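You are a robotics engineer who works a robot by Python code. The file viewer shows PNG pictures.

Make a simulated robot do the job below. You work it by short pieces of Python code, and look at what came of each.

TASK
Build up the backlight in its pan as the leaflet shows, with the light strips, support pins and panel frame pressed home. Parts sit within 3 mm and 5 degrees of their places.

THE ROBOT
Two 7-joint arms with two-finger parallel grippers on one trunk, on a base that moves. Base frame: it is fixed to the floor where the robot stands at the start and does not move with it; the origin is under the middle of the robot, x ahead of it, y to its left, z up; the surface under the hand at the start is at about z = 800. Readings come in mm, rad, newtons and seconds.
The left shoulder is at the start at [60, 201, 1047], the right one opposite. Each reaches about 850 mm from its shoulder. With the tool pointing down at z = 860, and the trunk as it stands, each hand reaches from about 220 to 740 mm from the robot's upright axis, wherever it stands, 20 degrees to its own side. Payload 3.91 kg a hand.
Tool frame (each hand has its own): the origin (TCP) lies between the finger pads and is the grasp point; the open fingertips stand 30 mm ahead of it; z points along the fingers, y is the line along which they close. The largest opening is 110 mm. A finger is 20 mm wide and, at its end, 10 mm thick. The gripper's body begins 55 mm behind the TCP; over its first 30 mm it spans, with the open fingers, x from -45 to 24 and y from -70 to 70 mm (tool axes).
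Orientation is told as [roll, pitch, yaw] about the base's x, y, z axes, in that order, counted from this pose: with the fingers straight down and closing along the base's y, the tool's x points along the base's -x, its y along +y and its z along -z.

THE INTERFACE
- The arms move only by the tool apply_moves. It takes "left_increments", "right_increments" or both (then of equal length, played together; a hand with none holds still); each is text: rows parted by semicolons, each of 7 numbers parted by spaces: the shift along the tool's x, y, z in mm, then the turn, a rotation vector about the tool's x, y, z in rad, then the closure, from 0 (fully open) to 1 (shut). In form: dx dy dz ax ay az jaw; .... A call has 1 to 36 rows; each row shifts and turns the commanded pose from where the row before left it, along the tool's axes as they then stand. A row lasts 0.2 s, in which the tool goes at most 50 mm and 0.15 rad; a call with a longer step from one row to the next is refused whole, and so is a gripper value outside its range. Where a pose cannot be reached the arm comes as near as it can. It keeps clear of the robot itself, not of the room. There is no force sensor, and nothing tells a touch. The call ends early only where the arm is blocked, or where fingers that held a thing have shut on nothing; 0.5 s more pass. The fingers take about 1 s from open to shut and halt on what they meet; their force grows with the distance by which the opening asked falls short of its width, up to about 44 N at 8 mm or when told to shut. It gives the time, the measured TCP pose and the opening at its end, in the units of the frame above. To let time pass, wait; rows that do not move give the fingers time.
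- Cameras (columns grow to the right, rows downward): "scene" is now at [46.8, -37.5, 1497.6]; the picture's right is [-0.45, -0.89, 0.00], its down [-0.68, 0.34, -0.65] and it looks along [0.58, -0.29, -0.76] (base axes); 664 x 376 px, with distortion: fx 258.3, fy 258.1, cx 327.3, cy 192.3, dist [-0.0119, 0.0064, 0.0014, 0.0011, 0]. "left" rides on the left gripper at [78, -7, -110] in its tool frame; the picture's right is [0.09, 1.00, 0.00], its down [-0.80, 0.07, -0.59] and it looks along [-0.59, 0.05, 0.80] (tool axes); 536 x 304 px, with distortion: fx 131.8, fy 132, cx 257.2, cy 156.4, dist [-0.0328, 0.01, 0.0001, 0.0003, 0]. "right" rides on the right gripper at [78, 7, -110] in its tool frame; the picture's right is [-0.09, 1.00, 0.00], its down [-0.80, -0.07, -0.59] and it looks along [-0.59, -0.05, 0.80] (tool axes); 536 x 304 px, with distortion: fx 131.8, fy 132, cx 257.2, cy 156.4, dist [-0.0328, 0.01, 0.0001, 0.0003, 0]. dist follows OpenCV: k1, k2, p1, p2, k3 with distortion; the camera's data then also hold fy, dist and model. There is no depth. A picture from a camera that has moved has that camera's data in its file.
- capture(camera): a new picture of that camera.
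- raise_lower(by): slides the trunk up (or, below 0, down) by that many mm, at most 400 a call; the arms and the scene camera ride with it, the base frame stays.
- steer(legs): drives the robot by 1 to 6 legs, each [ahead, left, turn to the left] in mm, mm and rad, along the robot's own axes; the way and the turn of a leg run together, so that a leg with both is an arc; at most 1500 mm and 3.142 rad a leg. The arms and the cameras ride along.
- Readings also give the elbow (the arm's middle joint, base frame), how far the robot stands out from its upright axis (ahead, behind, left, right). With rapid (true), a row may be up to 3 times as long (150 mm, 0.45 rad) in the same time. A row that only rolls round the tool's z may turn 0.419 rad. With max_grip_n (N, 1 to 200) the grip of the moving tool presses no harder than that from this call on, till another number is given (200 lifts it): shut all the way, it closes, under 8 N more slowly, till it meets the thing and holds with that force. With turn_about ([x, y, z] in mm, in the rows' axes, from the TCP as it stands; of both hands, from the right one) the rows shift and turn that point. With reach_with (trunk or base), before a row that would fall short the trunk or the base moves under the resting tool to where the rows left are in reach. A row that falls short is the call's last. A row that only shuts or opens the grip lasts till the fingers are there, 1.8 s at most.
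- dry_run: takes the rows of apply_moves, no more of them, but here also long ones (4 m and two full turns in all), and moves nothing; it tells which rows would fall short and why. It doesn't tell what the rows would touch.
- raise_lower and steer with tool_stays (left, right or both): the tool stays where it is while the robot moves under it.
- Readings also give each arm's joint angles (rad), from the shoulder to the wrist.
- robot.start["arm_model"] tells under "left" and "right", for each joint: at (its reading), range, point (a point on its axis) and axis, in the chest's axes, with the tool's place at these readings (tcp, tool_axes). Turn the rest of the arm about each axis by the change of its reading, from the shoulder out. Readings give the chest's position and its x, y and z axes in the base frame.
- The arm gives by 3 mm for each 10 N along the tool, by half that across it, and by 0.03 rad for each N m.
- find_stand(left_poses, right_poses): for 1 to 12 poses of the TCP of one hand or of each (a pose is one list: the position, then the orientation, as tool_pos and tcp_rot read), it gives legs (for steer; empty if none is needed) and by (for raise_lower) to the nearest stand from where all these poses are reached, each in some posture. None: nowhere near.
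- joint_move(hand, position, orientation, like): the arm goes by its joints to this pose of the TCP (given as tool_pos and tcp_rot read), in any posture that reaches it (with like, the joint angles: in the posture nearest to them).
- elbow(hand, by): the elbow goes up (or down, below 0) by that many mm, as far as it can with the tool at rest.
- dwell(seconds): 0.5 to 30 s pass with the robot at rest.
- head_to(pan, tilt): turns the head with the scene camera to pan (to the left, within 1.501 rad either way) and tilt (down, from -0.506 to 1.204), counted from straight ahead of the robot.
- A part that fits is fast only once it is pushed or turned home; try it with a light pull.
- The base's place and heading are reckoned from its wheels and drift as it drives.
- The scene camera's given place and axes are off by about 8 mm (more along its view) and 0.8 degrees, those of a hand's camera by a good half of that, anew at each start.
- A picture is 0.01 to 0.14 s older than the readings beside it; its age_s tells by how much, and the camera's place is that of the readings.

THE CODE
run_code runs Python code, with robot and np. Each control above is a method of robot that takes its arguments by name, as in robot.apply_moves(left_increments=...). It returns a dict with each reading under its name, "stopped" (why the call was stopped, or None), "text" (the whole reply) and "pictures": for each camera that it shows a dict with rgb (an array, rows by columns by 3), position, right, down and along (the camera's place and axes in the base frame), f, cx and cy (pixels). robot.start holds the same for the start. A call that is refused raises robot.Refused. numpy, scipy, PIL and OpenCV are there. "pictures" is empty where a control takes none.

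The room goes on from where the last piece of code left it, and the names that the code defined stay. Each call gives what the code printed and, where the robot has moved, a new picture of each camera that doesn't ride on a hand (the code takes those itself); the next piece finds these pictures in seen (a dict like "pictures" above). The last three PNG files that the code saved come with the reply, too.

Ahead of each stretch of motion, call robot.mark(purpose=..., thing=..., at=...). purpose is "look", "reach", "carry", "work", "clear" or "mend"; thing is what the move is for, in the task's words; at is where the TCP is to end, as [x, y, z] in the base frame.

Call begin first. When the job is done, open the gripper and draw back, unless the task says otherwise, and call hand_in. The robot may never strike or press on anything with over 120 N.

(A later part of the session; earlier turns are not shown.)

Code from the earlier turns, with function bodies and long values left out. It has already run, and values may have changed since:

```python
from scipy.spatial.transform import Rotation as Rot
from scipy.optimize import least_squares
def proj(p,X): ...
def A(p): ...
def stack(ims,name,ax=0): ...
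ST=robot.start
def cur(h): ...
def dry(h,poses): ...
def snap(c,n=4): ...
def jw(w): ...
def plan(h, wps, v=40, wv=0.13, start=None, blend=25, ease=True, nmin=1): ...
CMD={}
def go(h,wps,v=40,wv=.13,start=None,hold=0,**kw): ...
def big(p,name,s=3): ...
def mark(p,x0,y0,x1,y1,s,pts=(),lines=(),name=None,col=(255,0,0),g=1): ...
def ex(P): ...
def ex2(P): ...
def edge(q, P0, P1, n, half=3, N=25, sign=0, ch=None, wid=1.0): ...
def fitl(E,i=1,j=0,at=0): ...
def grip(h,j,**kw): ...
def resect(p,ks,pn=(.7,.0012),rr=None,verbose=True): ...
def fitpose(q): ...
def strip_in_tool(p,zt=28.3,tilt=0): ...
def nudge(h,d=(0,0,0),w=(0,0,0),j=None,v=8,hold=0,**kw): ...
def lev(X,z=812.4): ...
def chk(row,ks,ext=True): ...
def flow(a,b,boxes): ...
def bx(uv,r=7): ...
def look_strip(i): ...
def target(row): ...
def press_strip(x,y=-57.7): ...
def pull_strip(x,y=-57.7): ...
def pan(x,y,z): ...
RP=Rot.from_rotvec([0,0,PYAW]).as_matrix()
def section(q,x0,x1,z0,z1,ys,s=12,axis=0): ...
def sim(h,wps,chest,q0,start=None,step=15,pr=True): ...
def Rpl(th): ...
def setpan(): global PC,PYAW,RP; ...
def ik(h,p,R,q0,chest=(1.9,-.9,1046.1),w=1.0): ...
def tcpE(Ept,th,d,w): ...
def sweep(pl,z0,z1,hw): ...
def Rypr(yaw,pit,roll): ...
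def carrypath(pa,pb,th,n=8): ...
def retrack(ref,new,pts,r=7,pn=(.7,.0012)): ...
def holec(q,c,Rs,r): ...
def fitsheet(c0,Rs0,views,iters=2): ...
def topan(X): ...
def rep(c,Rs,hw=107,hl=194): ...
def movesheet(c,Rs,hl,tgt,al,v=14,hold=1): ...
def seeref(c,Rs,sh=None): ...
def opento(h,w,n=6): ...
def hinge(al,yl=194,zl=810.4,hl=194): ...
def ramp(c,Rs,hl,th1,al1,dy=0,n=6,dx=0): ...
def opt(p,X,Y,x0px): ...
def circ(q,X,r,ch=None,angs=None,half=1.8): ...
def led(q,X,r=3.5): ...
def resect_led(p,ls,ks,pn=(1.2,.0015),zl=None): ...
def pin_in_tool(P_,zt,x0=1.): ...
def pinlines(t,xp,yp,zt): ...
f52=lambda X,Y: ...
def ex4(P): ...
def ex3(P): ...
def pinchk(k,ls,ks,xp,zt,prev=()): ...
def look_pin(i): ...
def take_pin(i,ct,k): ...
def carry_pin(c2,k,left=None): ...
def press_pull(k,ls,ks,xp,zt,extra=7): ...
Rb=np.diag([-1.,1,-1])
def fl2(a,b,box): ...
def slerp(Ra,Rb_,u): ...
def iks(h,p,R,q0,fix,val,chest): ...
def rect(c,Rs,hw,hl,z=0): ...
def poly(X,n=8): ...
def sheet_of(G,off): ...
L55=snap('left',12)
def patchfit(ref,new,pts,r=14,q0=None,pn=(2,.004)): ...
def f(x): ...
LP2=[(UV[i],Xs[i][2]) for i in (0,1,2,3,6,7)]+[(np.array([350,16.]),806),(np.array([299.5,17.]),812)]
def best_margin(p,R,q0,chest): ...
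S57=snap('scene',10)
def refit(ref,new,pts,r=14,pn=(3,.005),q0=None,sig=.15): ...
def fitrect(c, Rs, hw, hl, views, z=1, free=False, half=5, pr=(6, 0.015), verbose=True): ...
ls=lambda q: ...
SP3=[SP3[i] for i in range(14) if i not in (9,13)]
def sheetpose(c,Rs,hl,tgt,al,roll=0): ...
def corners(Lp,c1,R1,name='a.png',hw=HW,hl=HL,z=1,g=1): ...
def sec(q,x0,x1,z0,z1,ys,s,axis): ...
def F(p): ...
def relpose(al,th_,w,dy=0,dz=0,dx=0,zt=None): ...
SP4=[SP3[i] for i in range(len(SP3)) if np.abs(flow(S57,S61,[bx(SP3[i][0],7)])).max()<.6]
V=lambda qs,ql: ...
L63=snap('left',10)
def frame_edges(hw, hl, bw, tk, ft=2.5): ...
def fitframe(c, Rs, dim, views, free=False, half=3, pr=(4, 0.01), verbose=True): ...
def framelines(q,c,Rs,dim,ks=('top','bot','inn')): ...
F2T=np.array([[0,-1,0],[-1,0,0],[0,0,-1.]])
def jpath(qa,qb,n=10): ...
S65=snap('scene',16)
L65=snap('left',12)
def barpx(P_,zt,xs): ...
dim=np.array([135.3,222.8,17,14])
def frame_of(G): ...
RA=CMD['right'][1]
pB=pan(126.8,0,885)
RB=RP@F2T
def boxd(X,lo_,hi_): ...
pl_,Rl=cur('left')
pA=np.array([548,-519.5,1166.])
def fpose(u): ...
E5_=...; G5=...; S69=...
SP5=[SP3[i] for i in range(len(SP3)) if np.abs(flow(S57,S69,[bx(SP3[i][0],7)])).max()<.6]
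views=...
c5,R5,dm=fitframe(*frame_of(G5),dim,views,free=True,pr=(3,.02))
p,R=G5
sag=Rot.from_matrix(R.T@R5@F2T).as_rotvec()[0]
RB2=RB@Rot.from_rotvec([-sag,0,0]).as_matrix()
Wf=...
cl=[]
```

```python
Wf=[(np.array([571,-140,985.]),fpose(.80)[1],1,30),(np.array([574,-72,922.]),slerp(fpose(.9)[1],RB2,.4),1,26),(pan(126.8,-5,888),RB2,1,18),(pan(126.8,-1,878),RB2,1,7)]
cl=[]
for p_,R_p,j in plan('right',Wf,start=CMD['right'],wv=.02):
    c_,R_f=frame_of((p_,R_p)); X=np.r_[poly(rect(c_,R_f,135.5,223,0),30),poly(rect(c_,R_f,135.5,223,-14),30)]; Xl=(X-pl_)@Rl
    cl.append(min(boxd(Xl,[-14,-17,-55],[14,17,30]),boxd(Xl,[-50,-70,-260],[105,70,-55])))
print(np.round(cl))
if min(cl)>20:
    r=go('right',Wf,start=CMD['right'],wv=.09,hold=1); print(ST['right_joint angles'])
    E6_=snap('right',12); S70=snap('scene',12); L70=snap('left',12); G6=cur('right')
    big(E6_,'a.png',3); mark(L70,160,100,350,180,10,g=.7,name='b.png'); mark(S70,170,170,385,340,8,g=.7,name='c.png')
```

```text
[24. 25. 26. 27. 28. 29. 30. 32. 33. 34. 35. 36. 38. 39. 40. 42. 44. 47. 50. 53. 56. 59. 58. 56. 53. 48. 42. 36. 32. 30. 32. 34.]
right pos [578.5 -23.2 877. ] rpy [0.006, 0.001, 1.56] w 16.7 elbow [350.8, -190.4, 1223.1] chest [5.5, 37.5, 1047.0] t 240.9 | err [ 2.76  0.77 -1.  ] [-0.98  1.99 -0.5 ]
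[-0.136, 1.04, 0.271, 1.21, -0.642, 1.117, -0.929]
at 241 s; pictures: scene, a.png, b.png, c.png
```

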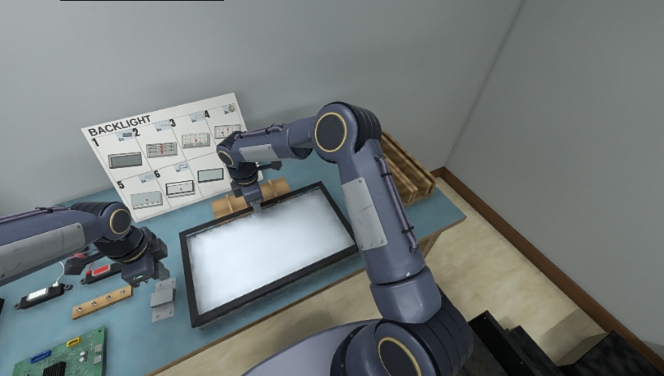

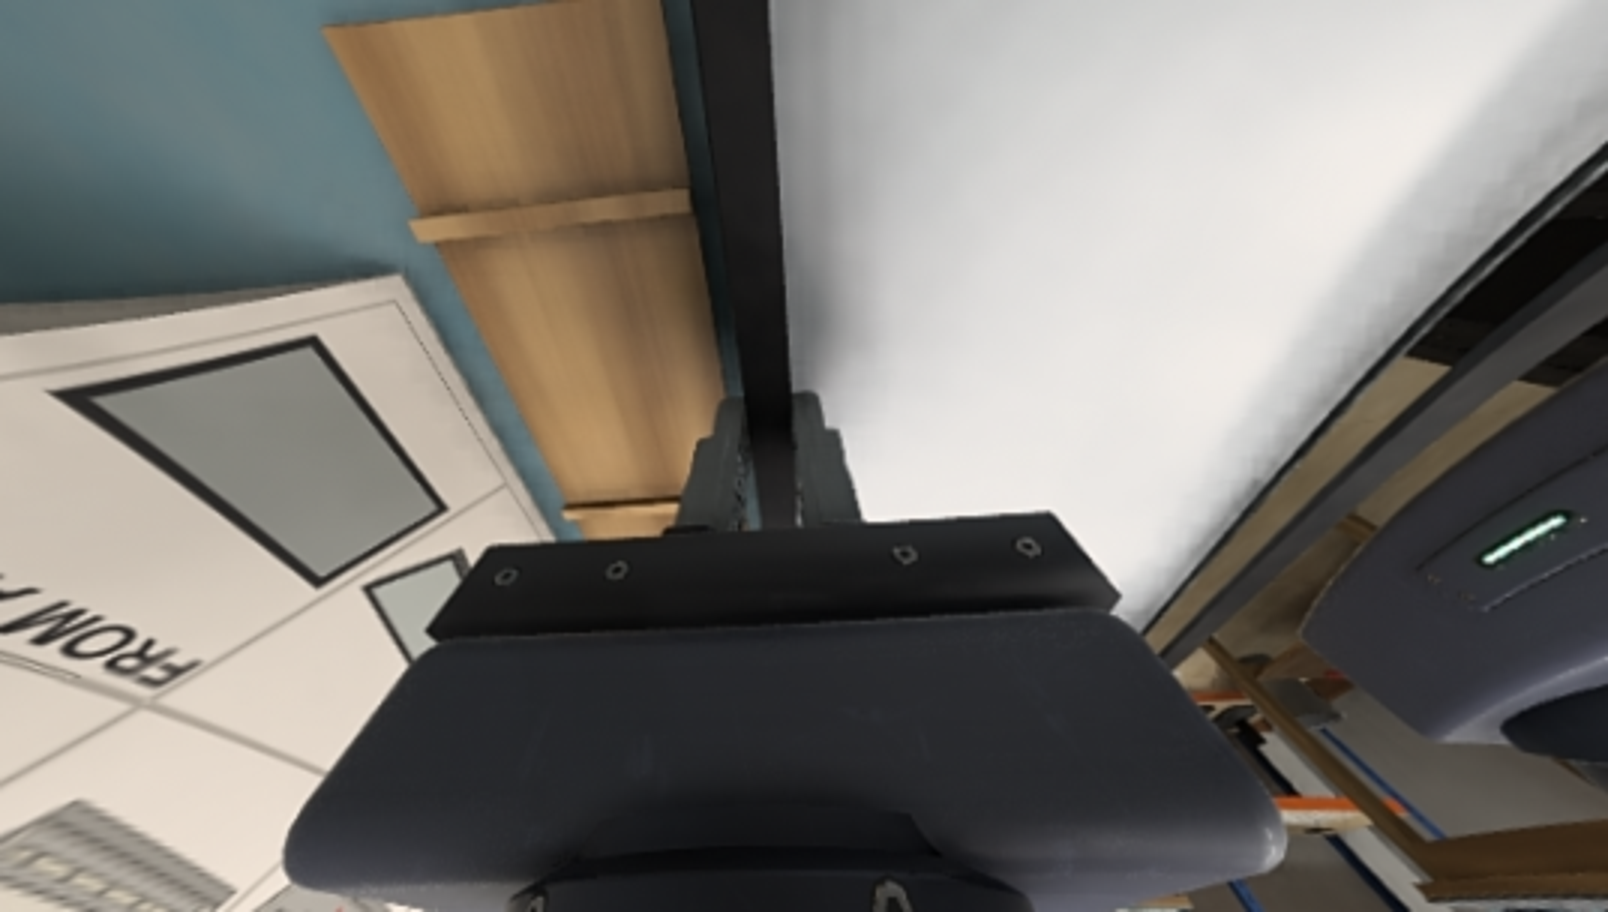

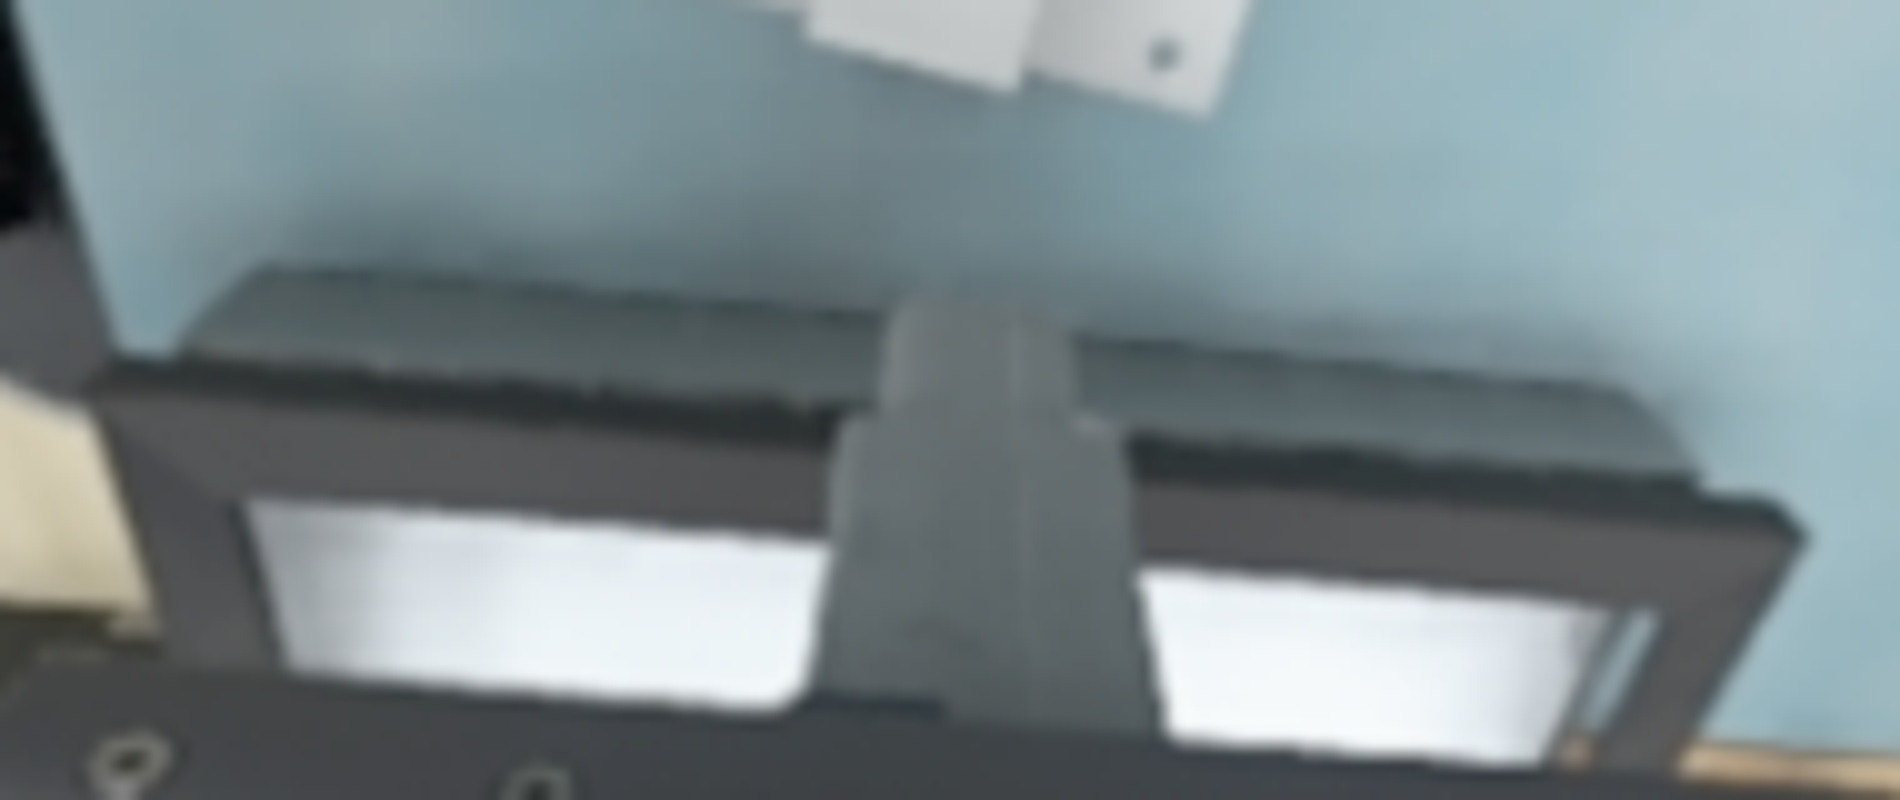

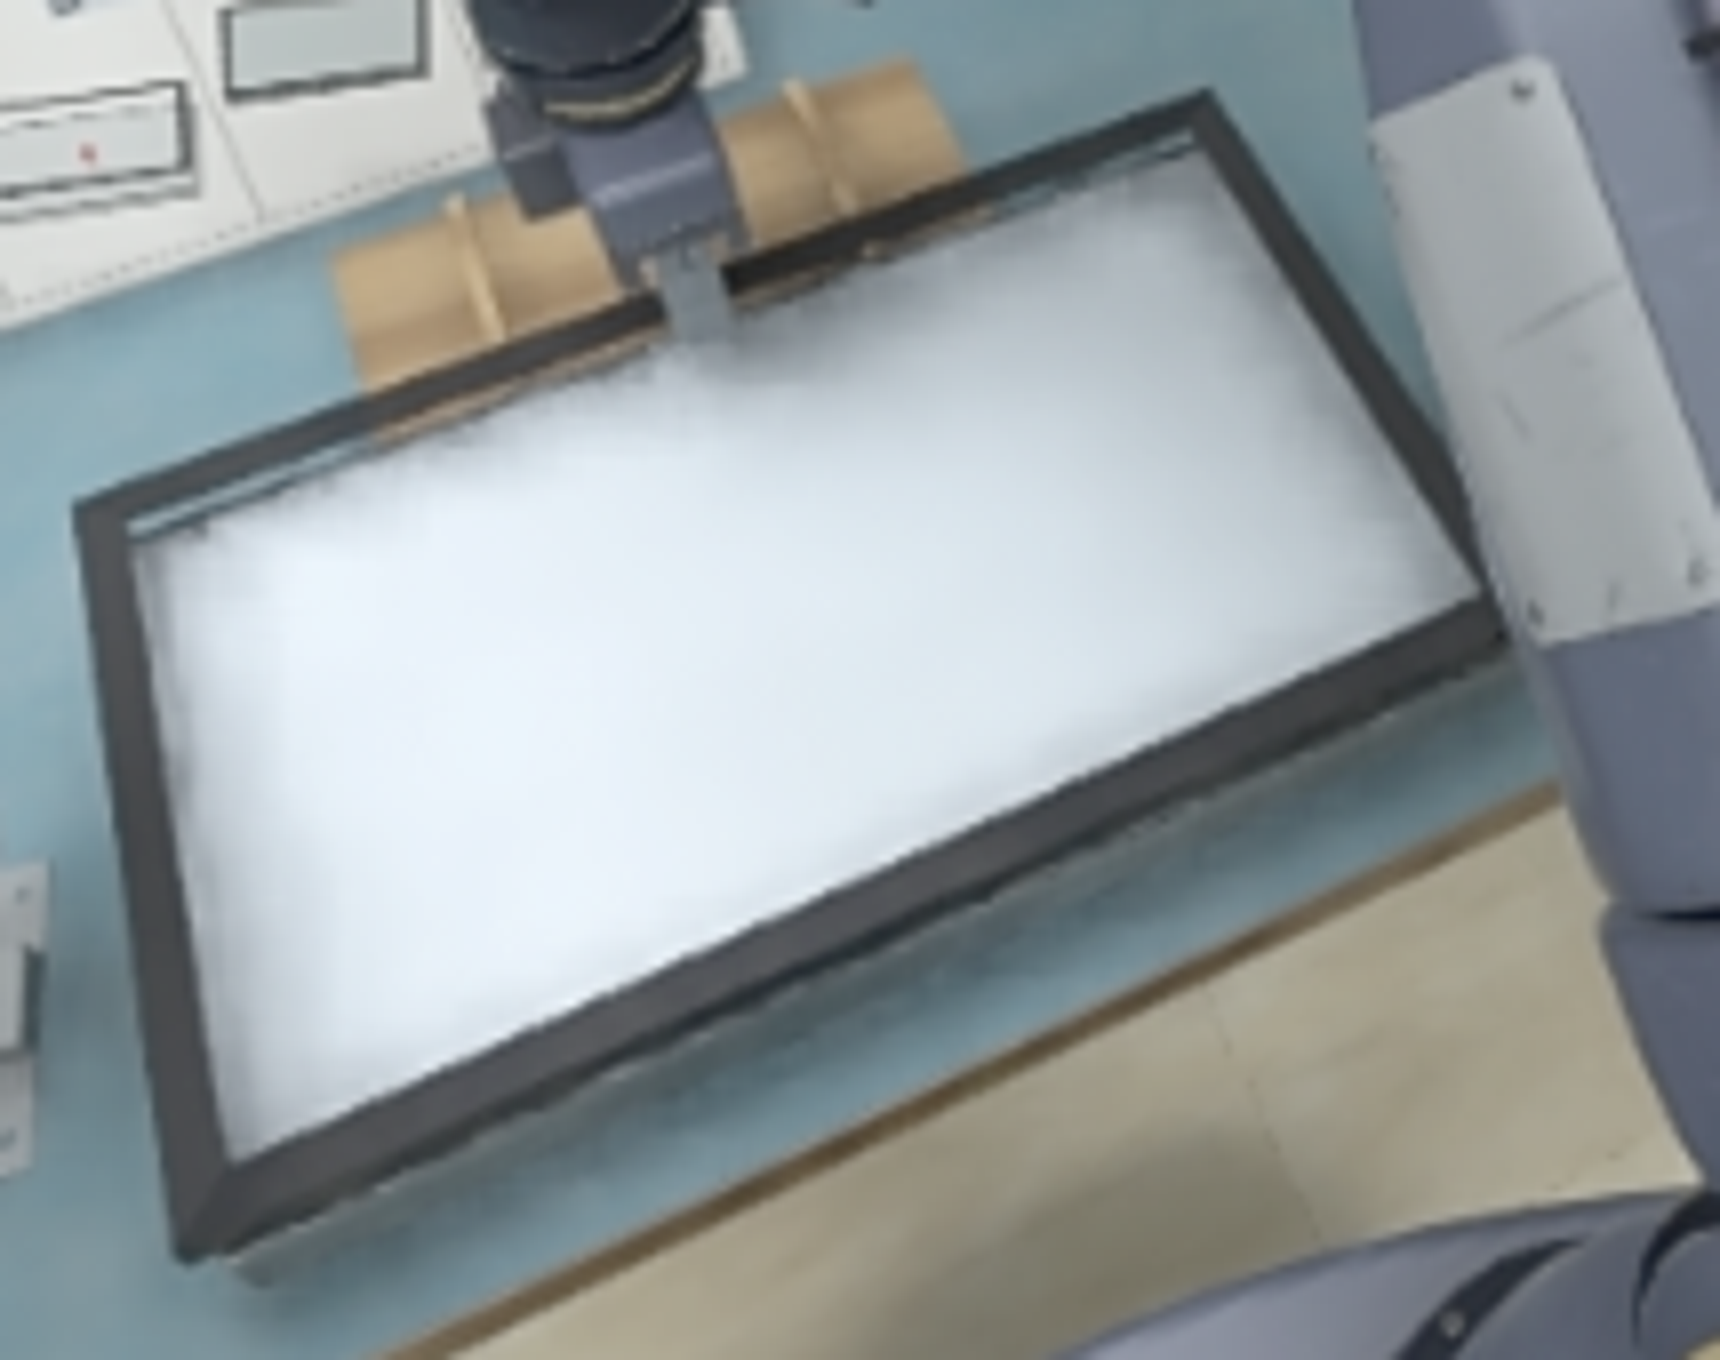

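```python
ql,LP6=refit(L55,L65,LP2[:4]+LP2[6:]+[(proj(L55['fit'],pan(sx*131.8,222,800)),800) for sx in (-1,1)],r=9,sig=.15)
qs=retrack(S57,S65,SP5)
def pe(q,P0,P1,n,sign,half=2,ch=None):
    E=topan(edge(q,pan(*P0),pan(*P1),RP@n,half=half,N=9,sign=sign,wid=2,ch=ch)); j=int(np.argmax(np.abs(n))); return [round(float(np.median(E[s_,j])),2) for s_ in (slice(0,3),slice(3,6),slice(6,9))]
q=F(L65); red=lambda a:np.ascontiguousarray(a[...,0])
print('L dif N',pe(q,(-127,160,831),(-127,208,831),[-1,0,0],-1),'F',pe(q,(127,160,831),(127,208,831),[1,0,0],-1),'L',pe(q,(-120,215,831),(-40,215,831),[0,1,0],-1),pe(q,(40,215,831),(120,215,831),[0,1,0],-1))
print('L foot',pe(q,(-120,219.5,800),(-40,219.5,800),[0,1,0],1,4),pe(q,(40,219.5,800),(120,219.5,800),[0,1,0],1,4),'vert',pe(q,(-131.8,219.5,806),(-131.8,219.5,824),[-1,0,0],1,4),pe(q,(131.8,219.5,806),(131.8,219.5,824),[1,0,0],1,4))
q=F(S65)
print('S dif N',pe(q,(-127,-200,831),(-127,200,831),[-1,0,0],-1,4),'F',pe(q,(127,-200,831),(127,200,831),[1,0,0],-1,4),'L',pe(q,(-115,215,831),(115,215,831),[0,1,0],-1,4),'R',pe(q,(-115,-215,831),(115,-215,831),[0,-1,0],-1,4))
q=F(L63)
print('L63 dif N',pe(q,(-127,160,831),(-127,208,831),[-1,0,0],-1),'F',pe(q,(127,160,831),(127,208,831),[1,0,0],-1),'L',pe(q,(-120,215,831),(-40,215,831),[0,1,0],-1),pe(q,(40,215,831),(120,215,831),[0,1,0],-1))
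print('L63 lip',pe(q,(-131.8,170,831),(-131.8,212,831),[-1,0,0],-1,ch=red),pe(q,(133,170,831),(133,212,831),[1,0,0],-1,ch=red),pe(q,(-120,219.5,831),(-40,219.5,831),[0,1,0],-1),pe(q,(40,219.5,831),(120,219.5,831),[0,1,0],-1),'vert',pe(q,(-131.8,219.5,806),(-131.8,219.5,824),[-1,0,0],1,4),pe(q,(131.8,219.5,806),(131.8,219.5,824),[1,0,0],1,4))
SP6=[SP5[i] for i in (0,1,2,4,6,7,8)]+[(np.array(u,float),z) for u,z in (((215,203),806),((286,180),806),((224,96),1000),((466,217),800),((84,128),1000))]
qs=retrack(S65,S70,SP6); LP7=LP6[:6]+[(np.array([379,203.]),850),(np.array([440,152.]),850)]; ql=retrack(L65,L70,LP7)
dim=np.array([135.4,222.9,17,14]); foff=np.array([-1,126.9,21.])
VF=lambda S_,L_:[(F(S_),[('F',(-200),-60,'o'),('F',70,200,'o'),('L',-110,110,'oi'),('R',-30,110,'oi'),('N',-200,200,'i')],.5),(F(L_),[('L',-110,-35,'i'),('L',35,100,'i'),('N',172,200,'i'),('F',175,215,'o')],.3)]
c6,R6,dm=fitframe(*frame_of(G6),dim,VF(S70,L70),pr=(3,.006)); rep(c6,R6,*dim[:2]); rep(*frame_of(G6),*dim[:2])
mark(L70,160,100,350,180,10,g=.7,name='b.png',lines=framelines(F(L70),c6,R6,dim))
```

```text
refit [-1.42 -0.99  0.13 -2.82  2.27  0.67] [ 0.1  0.5  0.7 -0.4 -0.1  0.1 -0.3 -1.3  0.1 -0.6 -0.2  2.  -3.7 -0.3  4.9  0.3]
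retrack [ 0.17  0.76 -1.91  0.8  -0.   -0.26] 2.4
L dif N [-126.5, -126.65, -126.55] F [128.06, 128.01, 128.08] L [214.85, 215.86, 215.82] [215.81, 215.75, 215.58]
L foot [220.63, 221.01, 220.73] [220.41, 220.21, 220.06] vert [-132.08, -132.1, -132.47] [133.14, 133.42, 133.37]
S dif N [-127.59, -127.66, -127.51] F [127.76, 128.15, 127.11] L [215.49, 215.51, 215.57] R [-215.58, -215.39, -216.14]
L63 dif N [-126.65, -126.5, -126.38] F [127.97, 128.09, 128.09] L [215.87, 215.8, 215.31] [215.61, 215.36, 215.4]
numpy/_core/fromnumeric.py:3860: RuntimeWarning: Mean of empty slice.
  return _methods._mean(a, axis=axis, dtype=dtype,
numpy/_core/_methods.py:144: RuntimeWarning: invalid value encountered in scalar divide
  ret = ret.dtype.type(ret / rcount)
L63 lip [-132.35, -133.19, nan] [134.41, 134.34, 134.51] [220.29, 219.97, 219.97] [220.07, 219.86, 220.13] vert [-134.23, -133.93, -134.33] [134.11, 134.15, 134.42]
retrack [-0.47 -0.83  1.22 -1.14  0.13 -0.23] 38.7
retrack [ 0.23 -0.37 -0.2  -0.13 -0.11 -0.36] 1.9
fit [ -0.19  -0.08   1.03 -12.5    3.19  -6.01  -0.01   0.02  -0.    -0.    -0.2    0.96] med 0.42
LN [-131.61  224.52  855.99] LF [139.17 222.73 853.55] RN [-134.5  -221.23  862.03] RF [ 136.28 -223.02  859.59] zxy [ -6.48 -13.55   9.01]
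LN [-132.76  223.81  857.35] LF [138.04 223.67 855.73] RN [-132.98 -221.99  857.8 ] RF [ 137.82 -222.13  856.17] zxy [-0.5 -1.   6. ]
at 241 s; pictures: b.png
```

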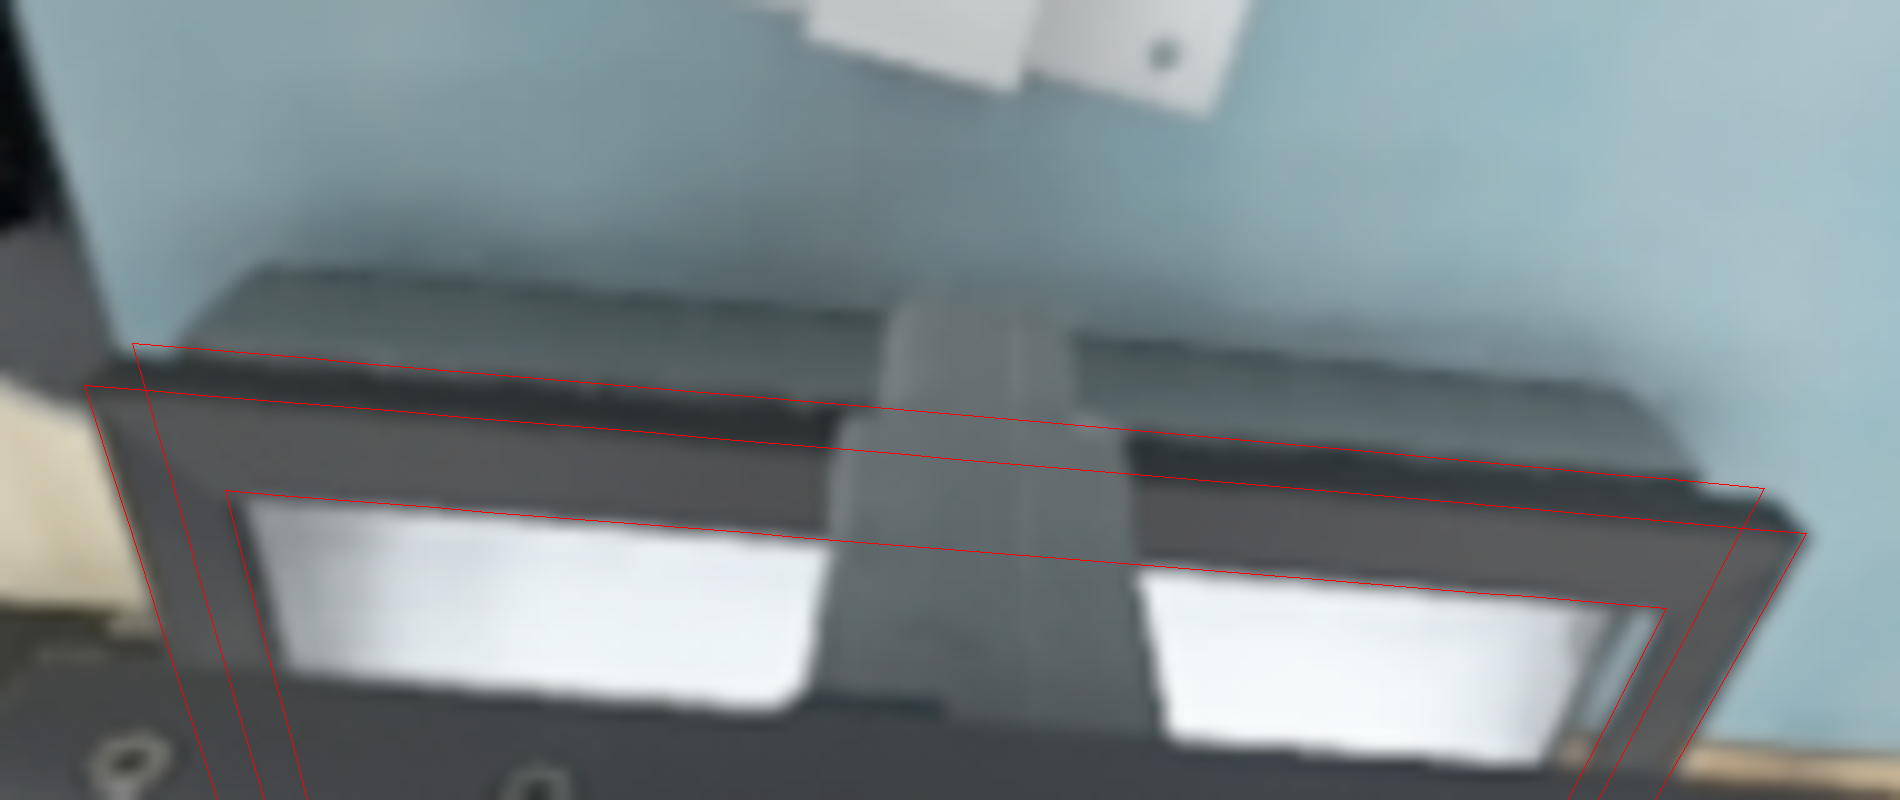

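```python
print(flow(S65,S70,[bx(u,7) for u,z in SP6]).T)
L65['fit']['position']=L65['fit']['position']-RP@[.7,.4,0]
def good(ref,new,pts,th=.7): f_=flow(ref,new,[bx(u,7) for u,z in pts]); f_=f_-np.median(f_,0); return [p for p,d in zip(pts,f_) if np.abs(d).max()<th]
qs=retrack(S65,S70,good(S65,S70,SP6,.35)); ql=retrack(L65,L70,LP7)
def fitlines(c,Rs,dim,views,pr=(3,.005),free=0.02,half=2.2):
    # views: (q,[(side,kind,u0,u1,sign)],sigma,bias); kind top/bot/inn/inb; sign +1: brighter outward
    x=np.zeros(10)
    def geo(k,kind,dm):
        n=np.array({'N':[-1,0,0],'F':[1,0,0],'L':[0,1,0],'R':[0,-1,0]}[k],float); e=np.array([abs(n[1]),abs(n[0]),0]); a,b,z=frame_edges(*dm)[kind]; return n,e,n*[a,b,0]+[0,0,z]
    for it in range(4):
        c1=c+x[:3]; R1=Rot.from_rotvec(x[3:6]).as_matrix()@Rs; obs=[]
        for vi,(q,sides,sig,bias) in enumerate(views):
            o2=R1.T@(q['position']-c1)
            for si,(k,kind,u0,u1,sg) in enumerate(sides):
                n,e,m=geo(k,kind,dim+x[6:]); d=m-o2; d-=e*(d@e); d/=np.linalg.norm(d); nn=n-d*(n@d); nn/=np.linalg.norm(nn)
                E=edge(q,c1+R1@(m+e*u0),c1+R1@(m+e*u1),R1@nn,half=(half+(1.5 if it==0 else 0))*(1.6 if q['cam']=='scene' else 1),N=max(2,int(abs(u1-u0)/25)),sign=sg,wid=5 if abs(u1-u0)>45 else 2)
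                for P_ in E: d=P_+sg*bias*(R1@nn)-q['position']; obs.append(((vi,si),k,kind,q['position'],d/np.linalg.norm(d),sig))
        def f(y):
            c2_=c+y[:3]; R2=Rot.from_rotvec(y[3:6]).as_matrix()@Rs; out=[]
            for id_,k,kind,o,d,sig in obs:
                n,e,m=geo(k,kind,dim+y[6:]); nn=np.cross(e,R2.T@d); nn/=np.linalg.norm(nn); nn*=np.sign(nn@n); out.append((R2.T@(o-c2_)-m)@nn/sig)
            return np.r_[out,y[:3]/pr[0],y[3:6]/pr[1],y[6:]/free]
        s=least_squares(f,x,x_scale=np.r_[1,1,1,.003,.003,.003,1,1,1,1],loss='soft_l1',f_scale=2); x=s.x
    c1=c+x[:3]; R1=Rot.from_rotvec(x[3:6]).as_matrix()@Rs; res={}
    for o,r_ in zip(obs,s.fun): res.setdefault((o[0],o[1]+o[2]),[]).append(r_*o[5])
    print('dim',dim+x[6:],' '.join('%d%s:%.1f'%(k[0][0],k[1],np.median(v)) for k,v in res.items())); rep(c1,R1,*dim[:2]); print('centre',topan(c1))
    return c1,R1
VF=lambda S_,L_:[(F(S_),[('F','top',-200,-60,1),('F','top',70,200,1),('L','top',-110,110,1),('L','inb',-105,105,-1),('R','top',-20,110,1),('R','inb',-70,90,-1),('N','inn',-190,190,-1),('N','bot',-190,190,1)],.5,.45),
 (F(L_),[('L','inn',-105,-35,-1),('L','inn',35,95,-1),('L','bot',-115,-35,1),('L','bot',35,110,1),('L','top',-115,-35,-1),('L','top',35,120,-1),('N','inb',178,198,-1),('F','top',178,212,1)],.25,.2)]
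cp,Rp_=frame_of(G6); Rp_=Rot.from_rotvec([-.004,-.004,-.002]).as_matrix()@Rp_
c6,R6=fitlines(cp,Rp_,dim,VF(S70,L70),free=.7)
c6,R6=fitlines(cp,Rp_,dim,VF(S70,L70))
mark(L70,160,100,350,180,10,g=.7,name='b.png',lines=framelines(F(L70),c6,R6,dim)); mark(S70,170,170,385,340,8,g=.7,name='c.png',lines=framelines(F(S70),c6,R6,dim))
```

```text
[[-0.12  0.13 -0.25 -0.29 -0.14  4.65 -0.29 -0.11 -0.36 -0.97  0.35 -0.35]
 [ 0.23  0.16  0.12  0.32  0.18 -0.21  0.09 -0.02 -0.26 -0.03  0.14 -0.32]]
retrack [-0.52 -0.16  0.63 -0.16  0.43 -0.02] 2.4
retrack [ 0.23 -0.37 -0.19 -0.13 -0.11 -0.36] 1.9
dim [135.25 223.74  17.65  15.65] 0Ftop:0.3 0Ftop:0.0 0Ltop:0.3 0Linb:0.3 0Rtop:0.1 0Rinb:0.0 0Ninn:-0.2 0Nbot:0.5 1Linn:0.0 1Linn:0.4 1Lbot:-0.5 1Lbot:0.1 1Ltop:-0.0 1Ltop:-0.2 1Ninb:-1.3 1Ftop:-0.2
LN [-132.65  222.81  856.73] LF [138.15 222.29 856.32] RN [-133.51 -222.99  858.  ] RF [ 137.29 -223.51  857.59] zxy [-1.93 -2.85  1.52]
centre [  2.32  -0.35 857.16]
dim [135.4  222.91  17.02  14.01] 0Ftop:-0.0 0Ftop:-0.0 0Ltop:0.5 0Linb:0.1 0Rtop:0.5 0Rinb:0.2 0Ninn:-0.6 0Nbot:1.1 1Linn:-0.6 1Linn:-0.1 1Lbot:0.3 1Lbot:1.0 1Ltop:-0.2 1Ltop:-0.1 1Ninb:-1.7 1Ftop:-0.0
LN [-132.3   223.85  856.73] LF [138.49 222.5  855.52] RN [-134.5  -221.93  860.61] RF [ 136.3  -223.27  859.39] zxy [-4.93 -8.69  4.49]
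centre [  2.     0.29 858.06]
at 241 s; pictures: b.png, c.png
```

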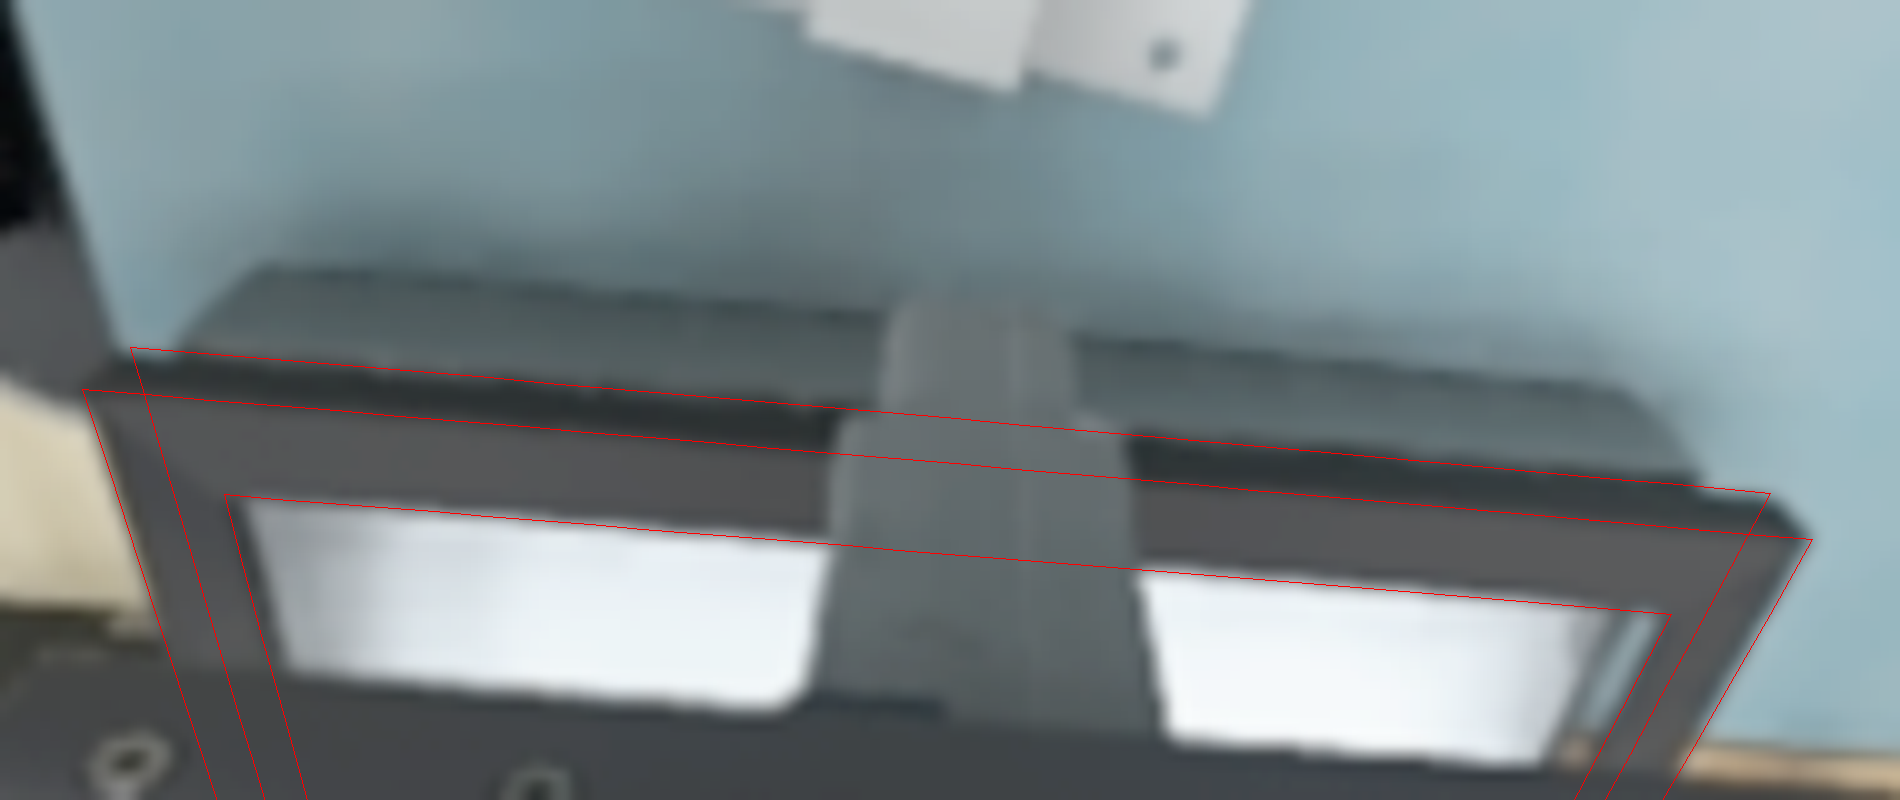

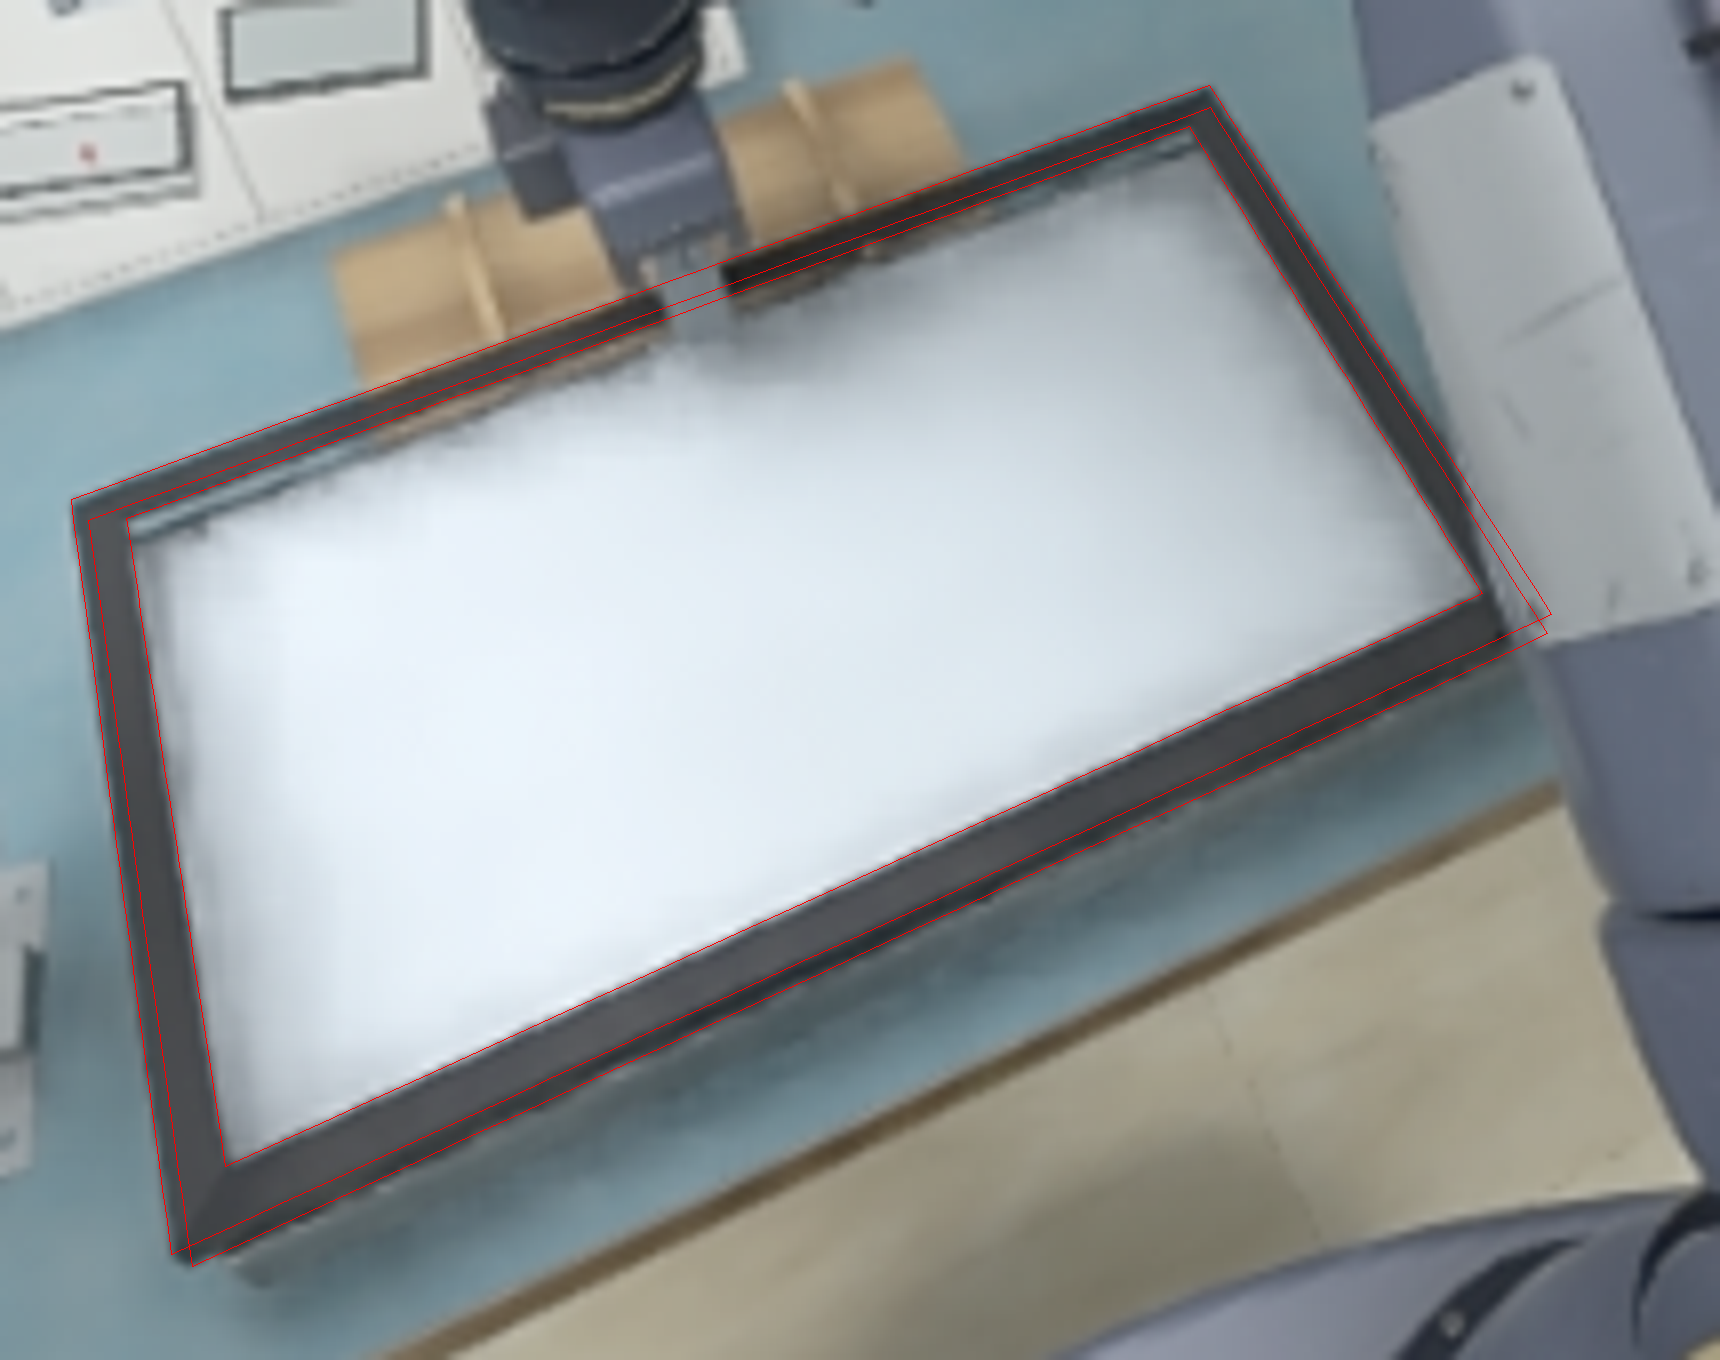

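```python
def frame_edges(hw,hl,bw,tk,ft=3): return dict(top=(hw,hl,0),bot=(hw,hl,-tk),inn=(hw-bw,hl-bw,0),inb=(hw-bw,hl-bw,-ft))
dim=np.array([135.7,223.7,17.7,15.3])
c6,R6=fitlines(c6,Rp_,dim,VF(S70,L70),free=.4)
def moveframe(c,d,w,v=3):
    p,R=CMD['right']; dR=Rot.from_rotvec(w).as_matrix()
    return go('right',[(c+RP@d+dR@(p-c),dR@R,None)],start=CMD['right'],v=v,hold=2)
def lookframe(c,Rs,free=.4,views=None,pr=(3,.005)):
    S_=snap('scene',12); L_=snap('left',12); retrack(S65,S_,good(S65,S_,SP6,.35)); retrack(L65,L_,LP7)
    c,Rs=fitlines(c,Rs,dim,(views or VF)(S_,L_),free=free,pr=pr)
    stack([mark(L_,160,110,350,178,10,g=.7),mark(L_,160,110,350,178,10,g=.7,lines=framelines(F(L_),c,Rs,dim))],'b.png'); return S_,L_,c,Rs
moveframe(c6,[-2.3,.2,-7.5],[.002,0,.002])
G7=cur('right'); dR=G7[1]@G6[1].T
S71,L71,c7,R7=lookframe(G7[0]+dR@(c6-G6[0]),dR@R6)
```

```text
dim [135.29 223.8   17.62  15.64] 0Ftop:0.3 0Ftop:-0.0 0Ltop:0.2 0Linb:0.4 0Rtop:-0.0 0Rinb:0.1 0Ninn:-0.2 0Nbot:0.5 1Linn:0.0 1Linn:0.4 1Lbot:-0.4 1Lbot:0.1 1Ltop:-0.1 1Ltop:-0.2 1Ninb:-1.2 1Ftop:-0.2
LN [-132.96  223.58  856.87] LF [138.43 223.06 856.32] RN [-133.82 -223.82  858.12] RF [ 137.58 -224.33  857.56] zxy [-1.91 -2.79  2.03]
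centre [  2.31  -0.38 857.22]
right pos [573.2 -23.8 869.9] rpy [0.005, 0.002, 1.557] w 16.7 elbow [349.3, -191.2, 1221.9] chest [5.5, 37.5, 1047.0] t 242.1 | err [-0.25 -0.26 -0.6 ] [-3.99  1.   -5.5 ]
retrack [-0.72 -0.04  0.27  0.65  0.57 -0.55] 2.9
retrack [ 0.29 -0.36 -0.14 -0.18 -0.26 -0.34] 1.9
dim [134.95 223.66  17.54  13.45] 0Ftop:0.2 0Ftop:0.1 0Ltop:0.4 0Linb:0.3 0Rtop:-0.2 0Rinb:0.2 0Ninn:-0.1 0Nbot:0.3 1Linn:0.0 1Linn:0.3 1Lbot:-0.3 1Lbot:-0.2 1Ltop:0.0 1Ltop:-0.1 1Ninb:-1.3 1Ftop:-0.4
LN [-137.51  223.91  849.56] LF [133.89 223.19 849.6 ] RN [-138.7  -223.48  852.08] RF [ 132.7  -224.2   852.12] zxy [-2.66 -5.64 -0.13]
centre [ -2.4   -0.15 850.84]
at 242 s; pictures: scene, b.png
```

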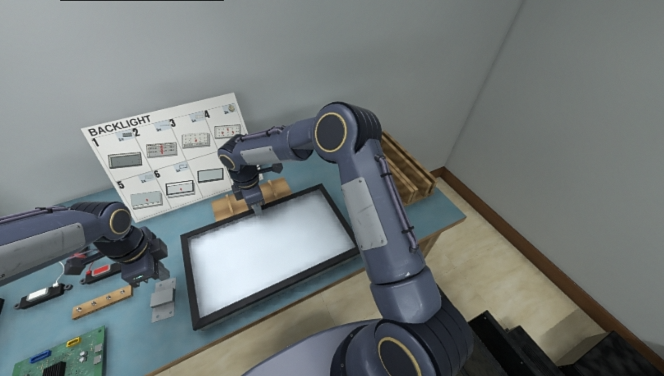

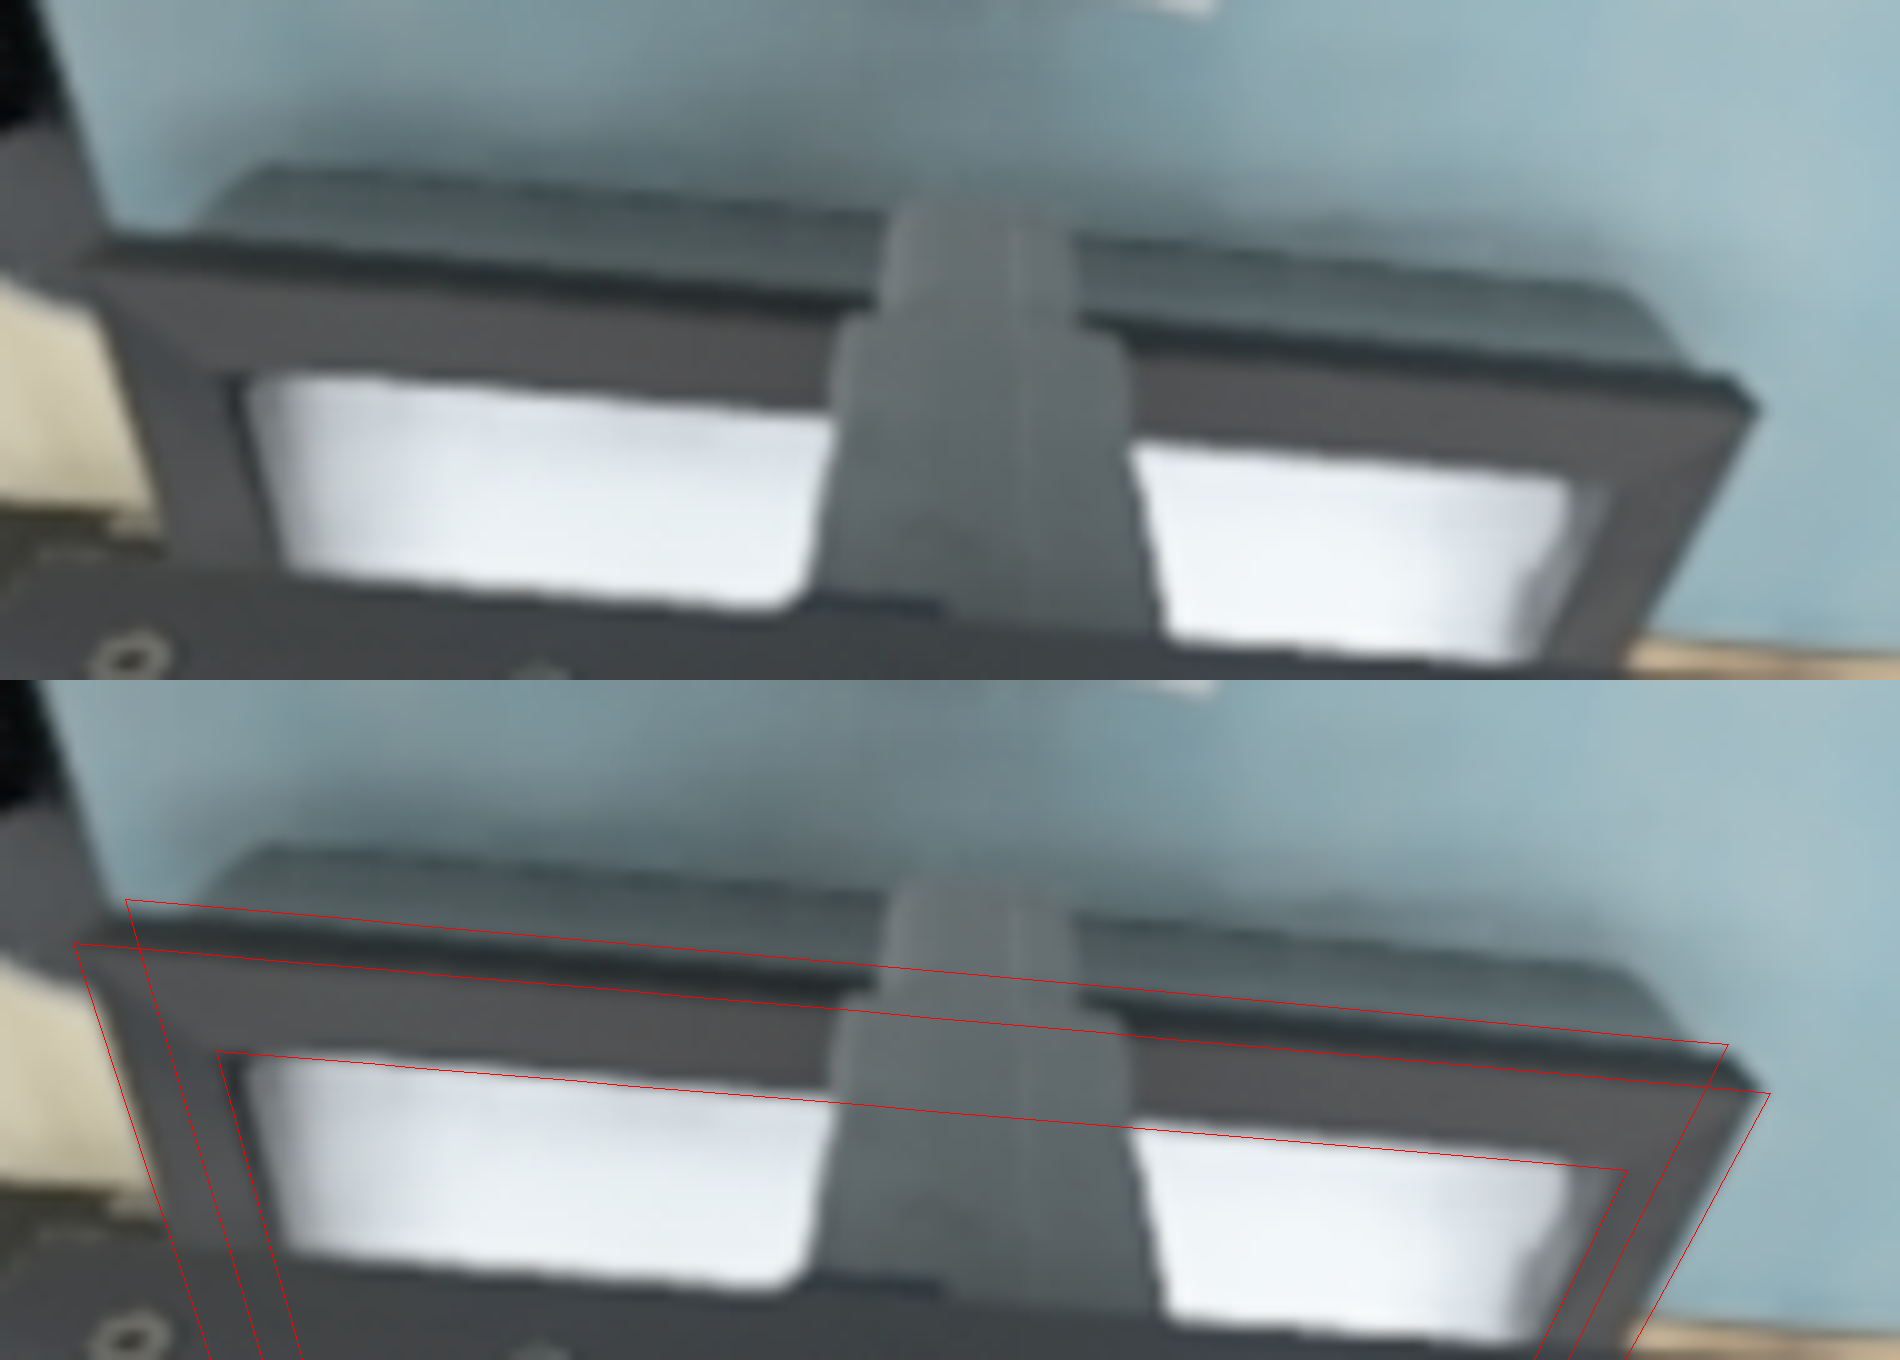

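```python
cfar=c7+R7@[127,0,-14]
moveframe(cfar,[.5,.1,-2],[.004,-.034,.003],v=1)
G8=cur('right'); dR=G8[1]@G7[1].T
dim=np.array([135.3,223.6,17.5,14.2])
S72,L72,c8,R8=lookframe(G8[0]+dR@(c7-G7[0]),dR@R7)
```

```text
right pos [572.8 -22.  868. ] rpy [-0.032, -0.001, 1.567] w 16.7 elbow [347.4, -188.3, 1227.2] chest [5.4, 37.5, 1047.0] t 243.4 | err [-0.    1.58 -0.47] [-5.24 -2.05  1.36]
retrack [-0.65 -0.02  0.52 -0.    0.6  -0.01] 2.2
retrack [ 0.29 -0.34 -0.14 -0.01 -0.25 -0.4 ] 1.6
dim [135.19 223.34  17.48  13.09] 0Ftop:-0.0 0Ftop:0.1 0Ltop:0.1 0Linb:-0.1 0Rtop:-0.2 0Rinb:0.1 0Ninn:-0.1 0Nbot:0.1 1Linn:0.3 1Linn:0.1 1Lbot:-0.1 1Lbot:-0.1 1Ltop:0.0 1Ltop:0.0 1Ninb:0.1 1Ftop:-0.0
LN [-138.76  222.99  838.76] LF [131.69 223.67 847.71] RN [-137.7  -224.21  840.38] RF [ 132.75 -223.53  849.33] zxy [  2.38  -3.63 -33.09]
centre [ -3.01  -0.27 844.04]
at 243 s; pictures: scene, b.png
```

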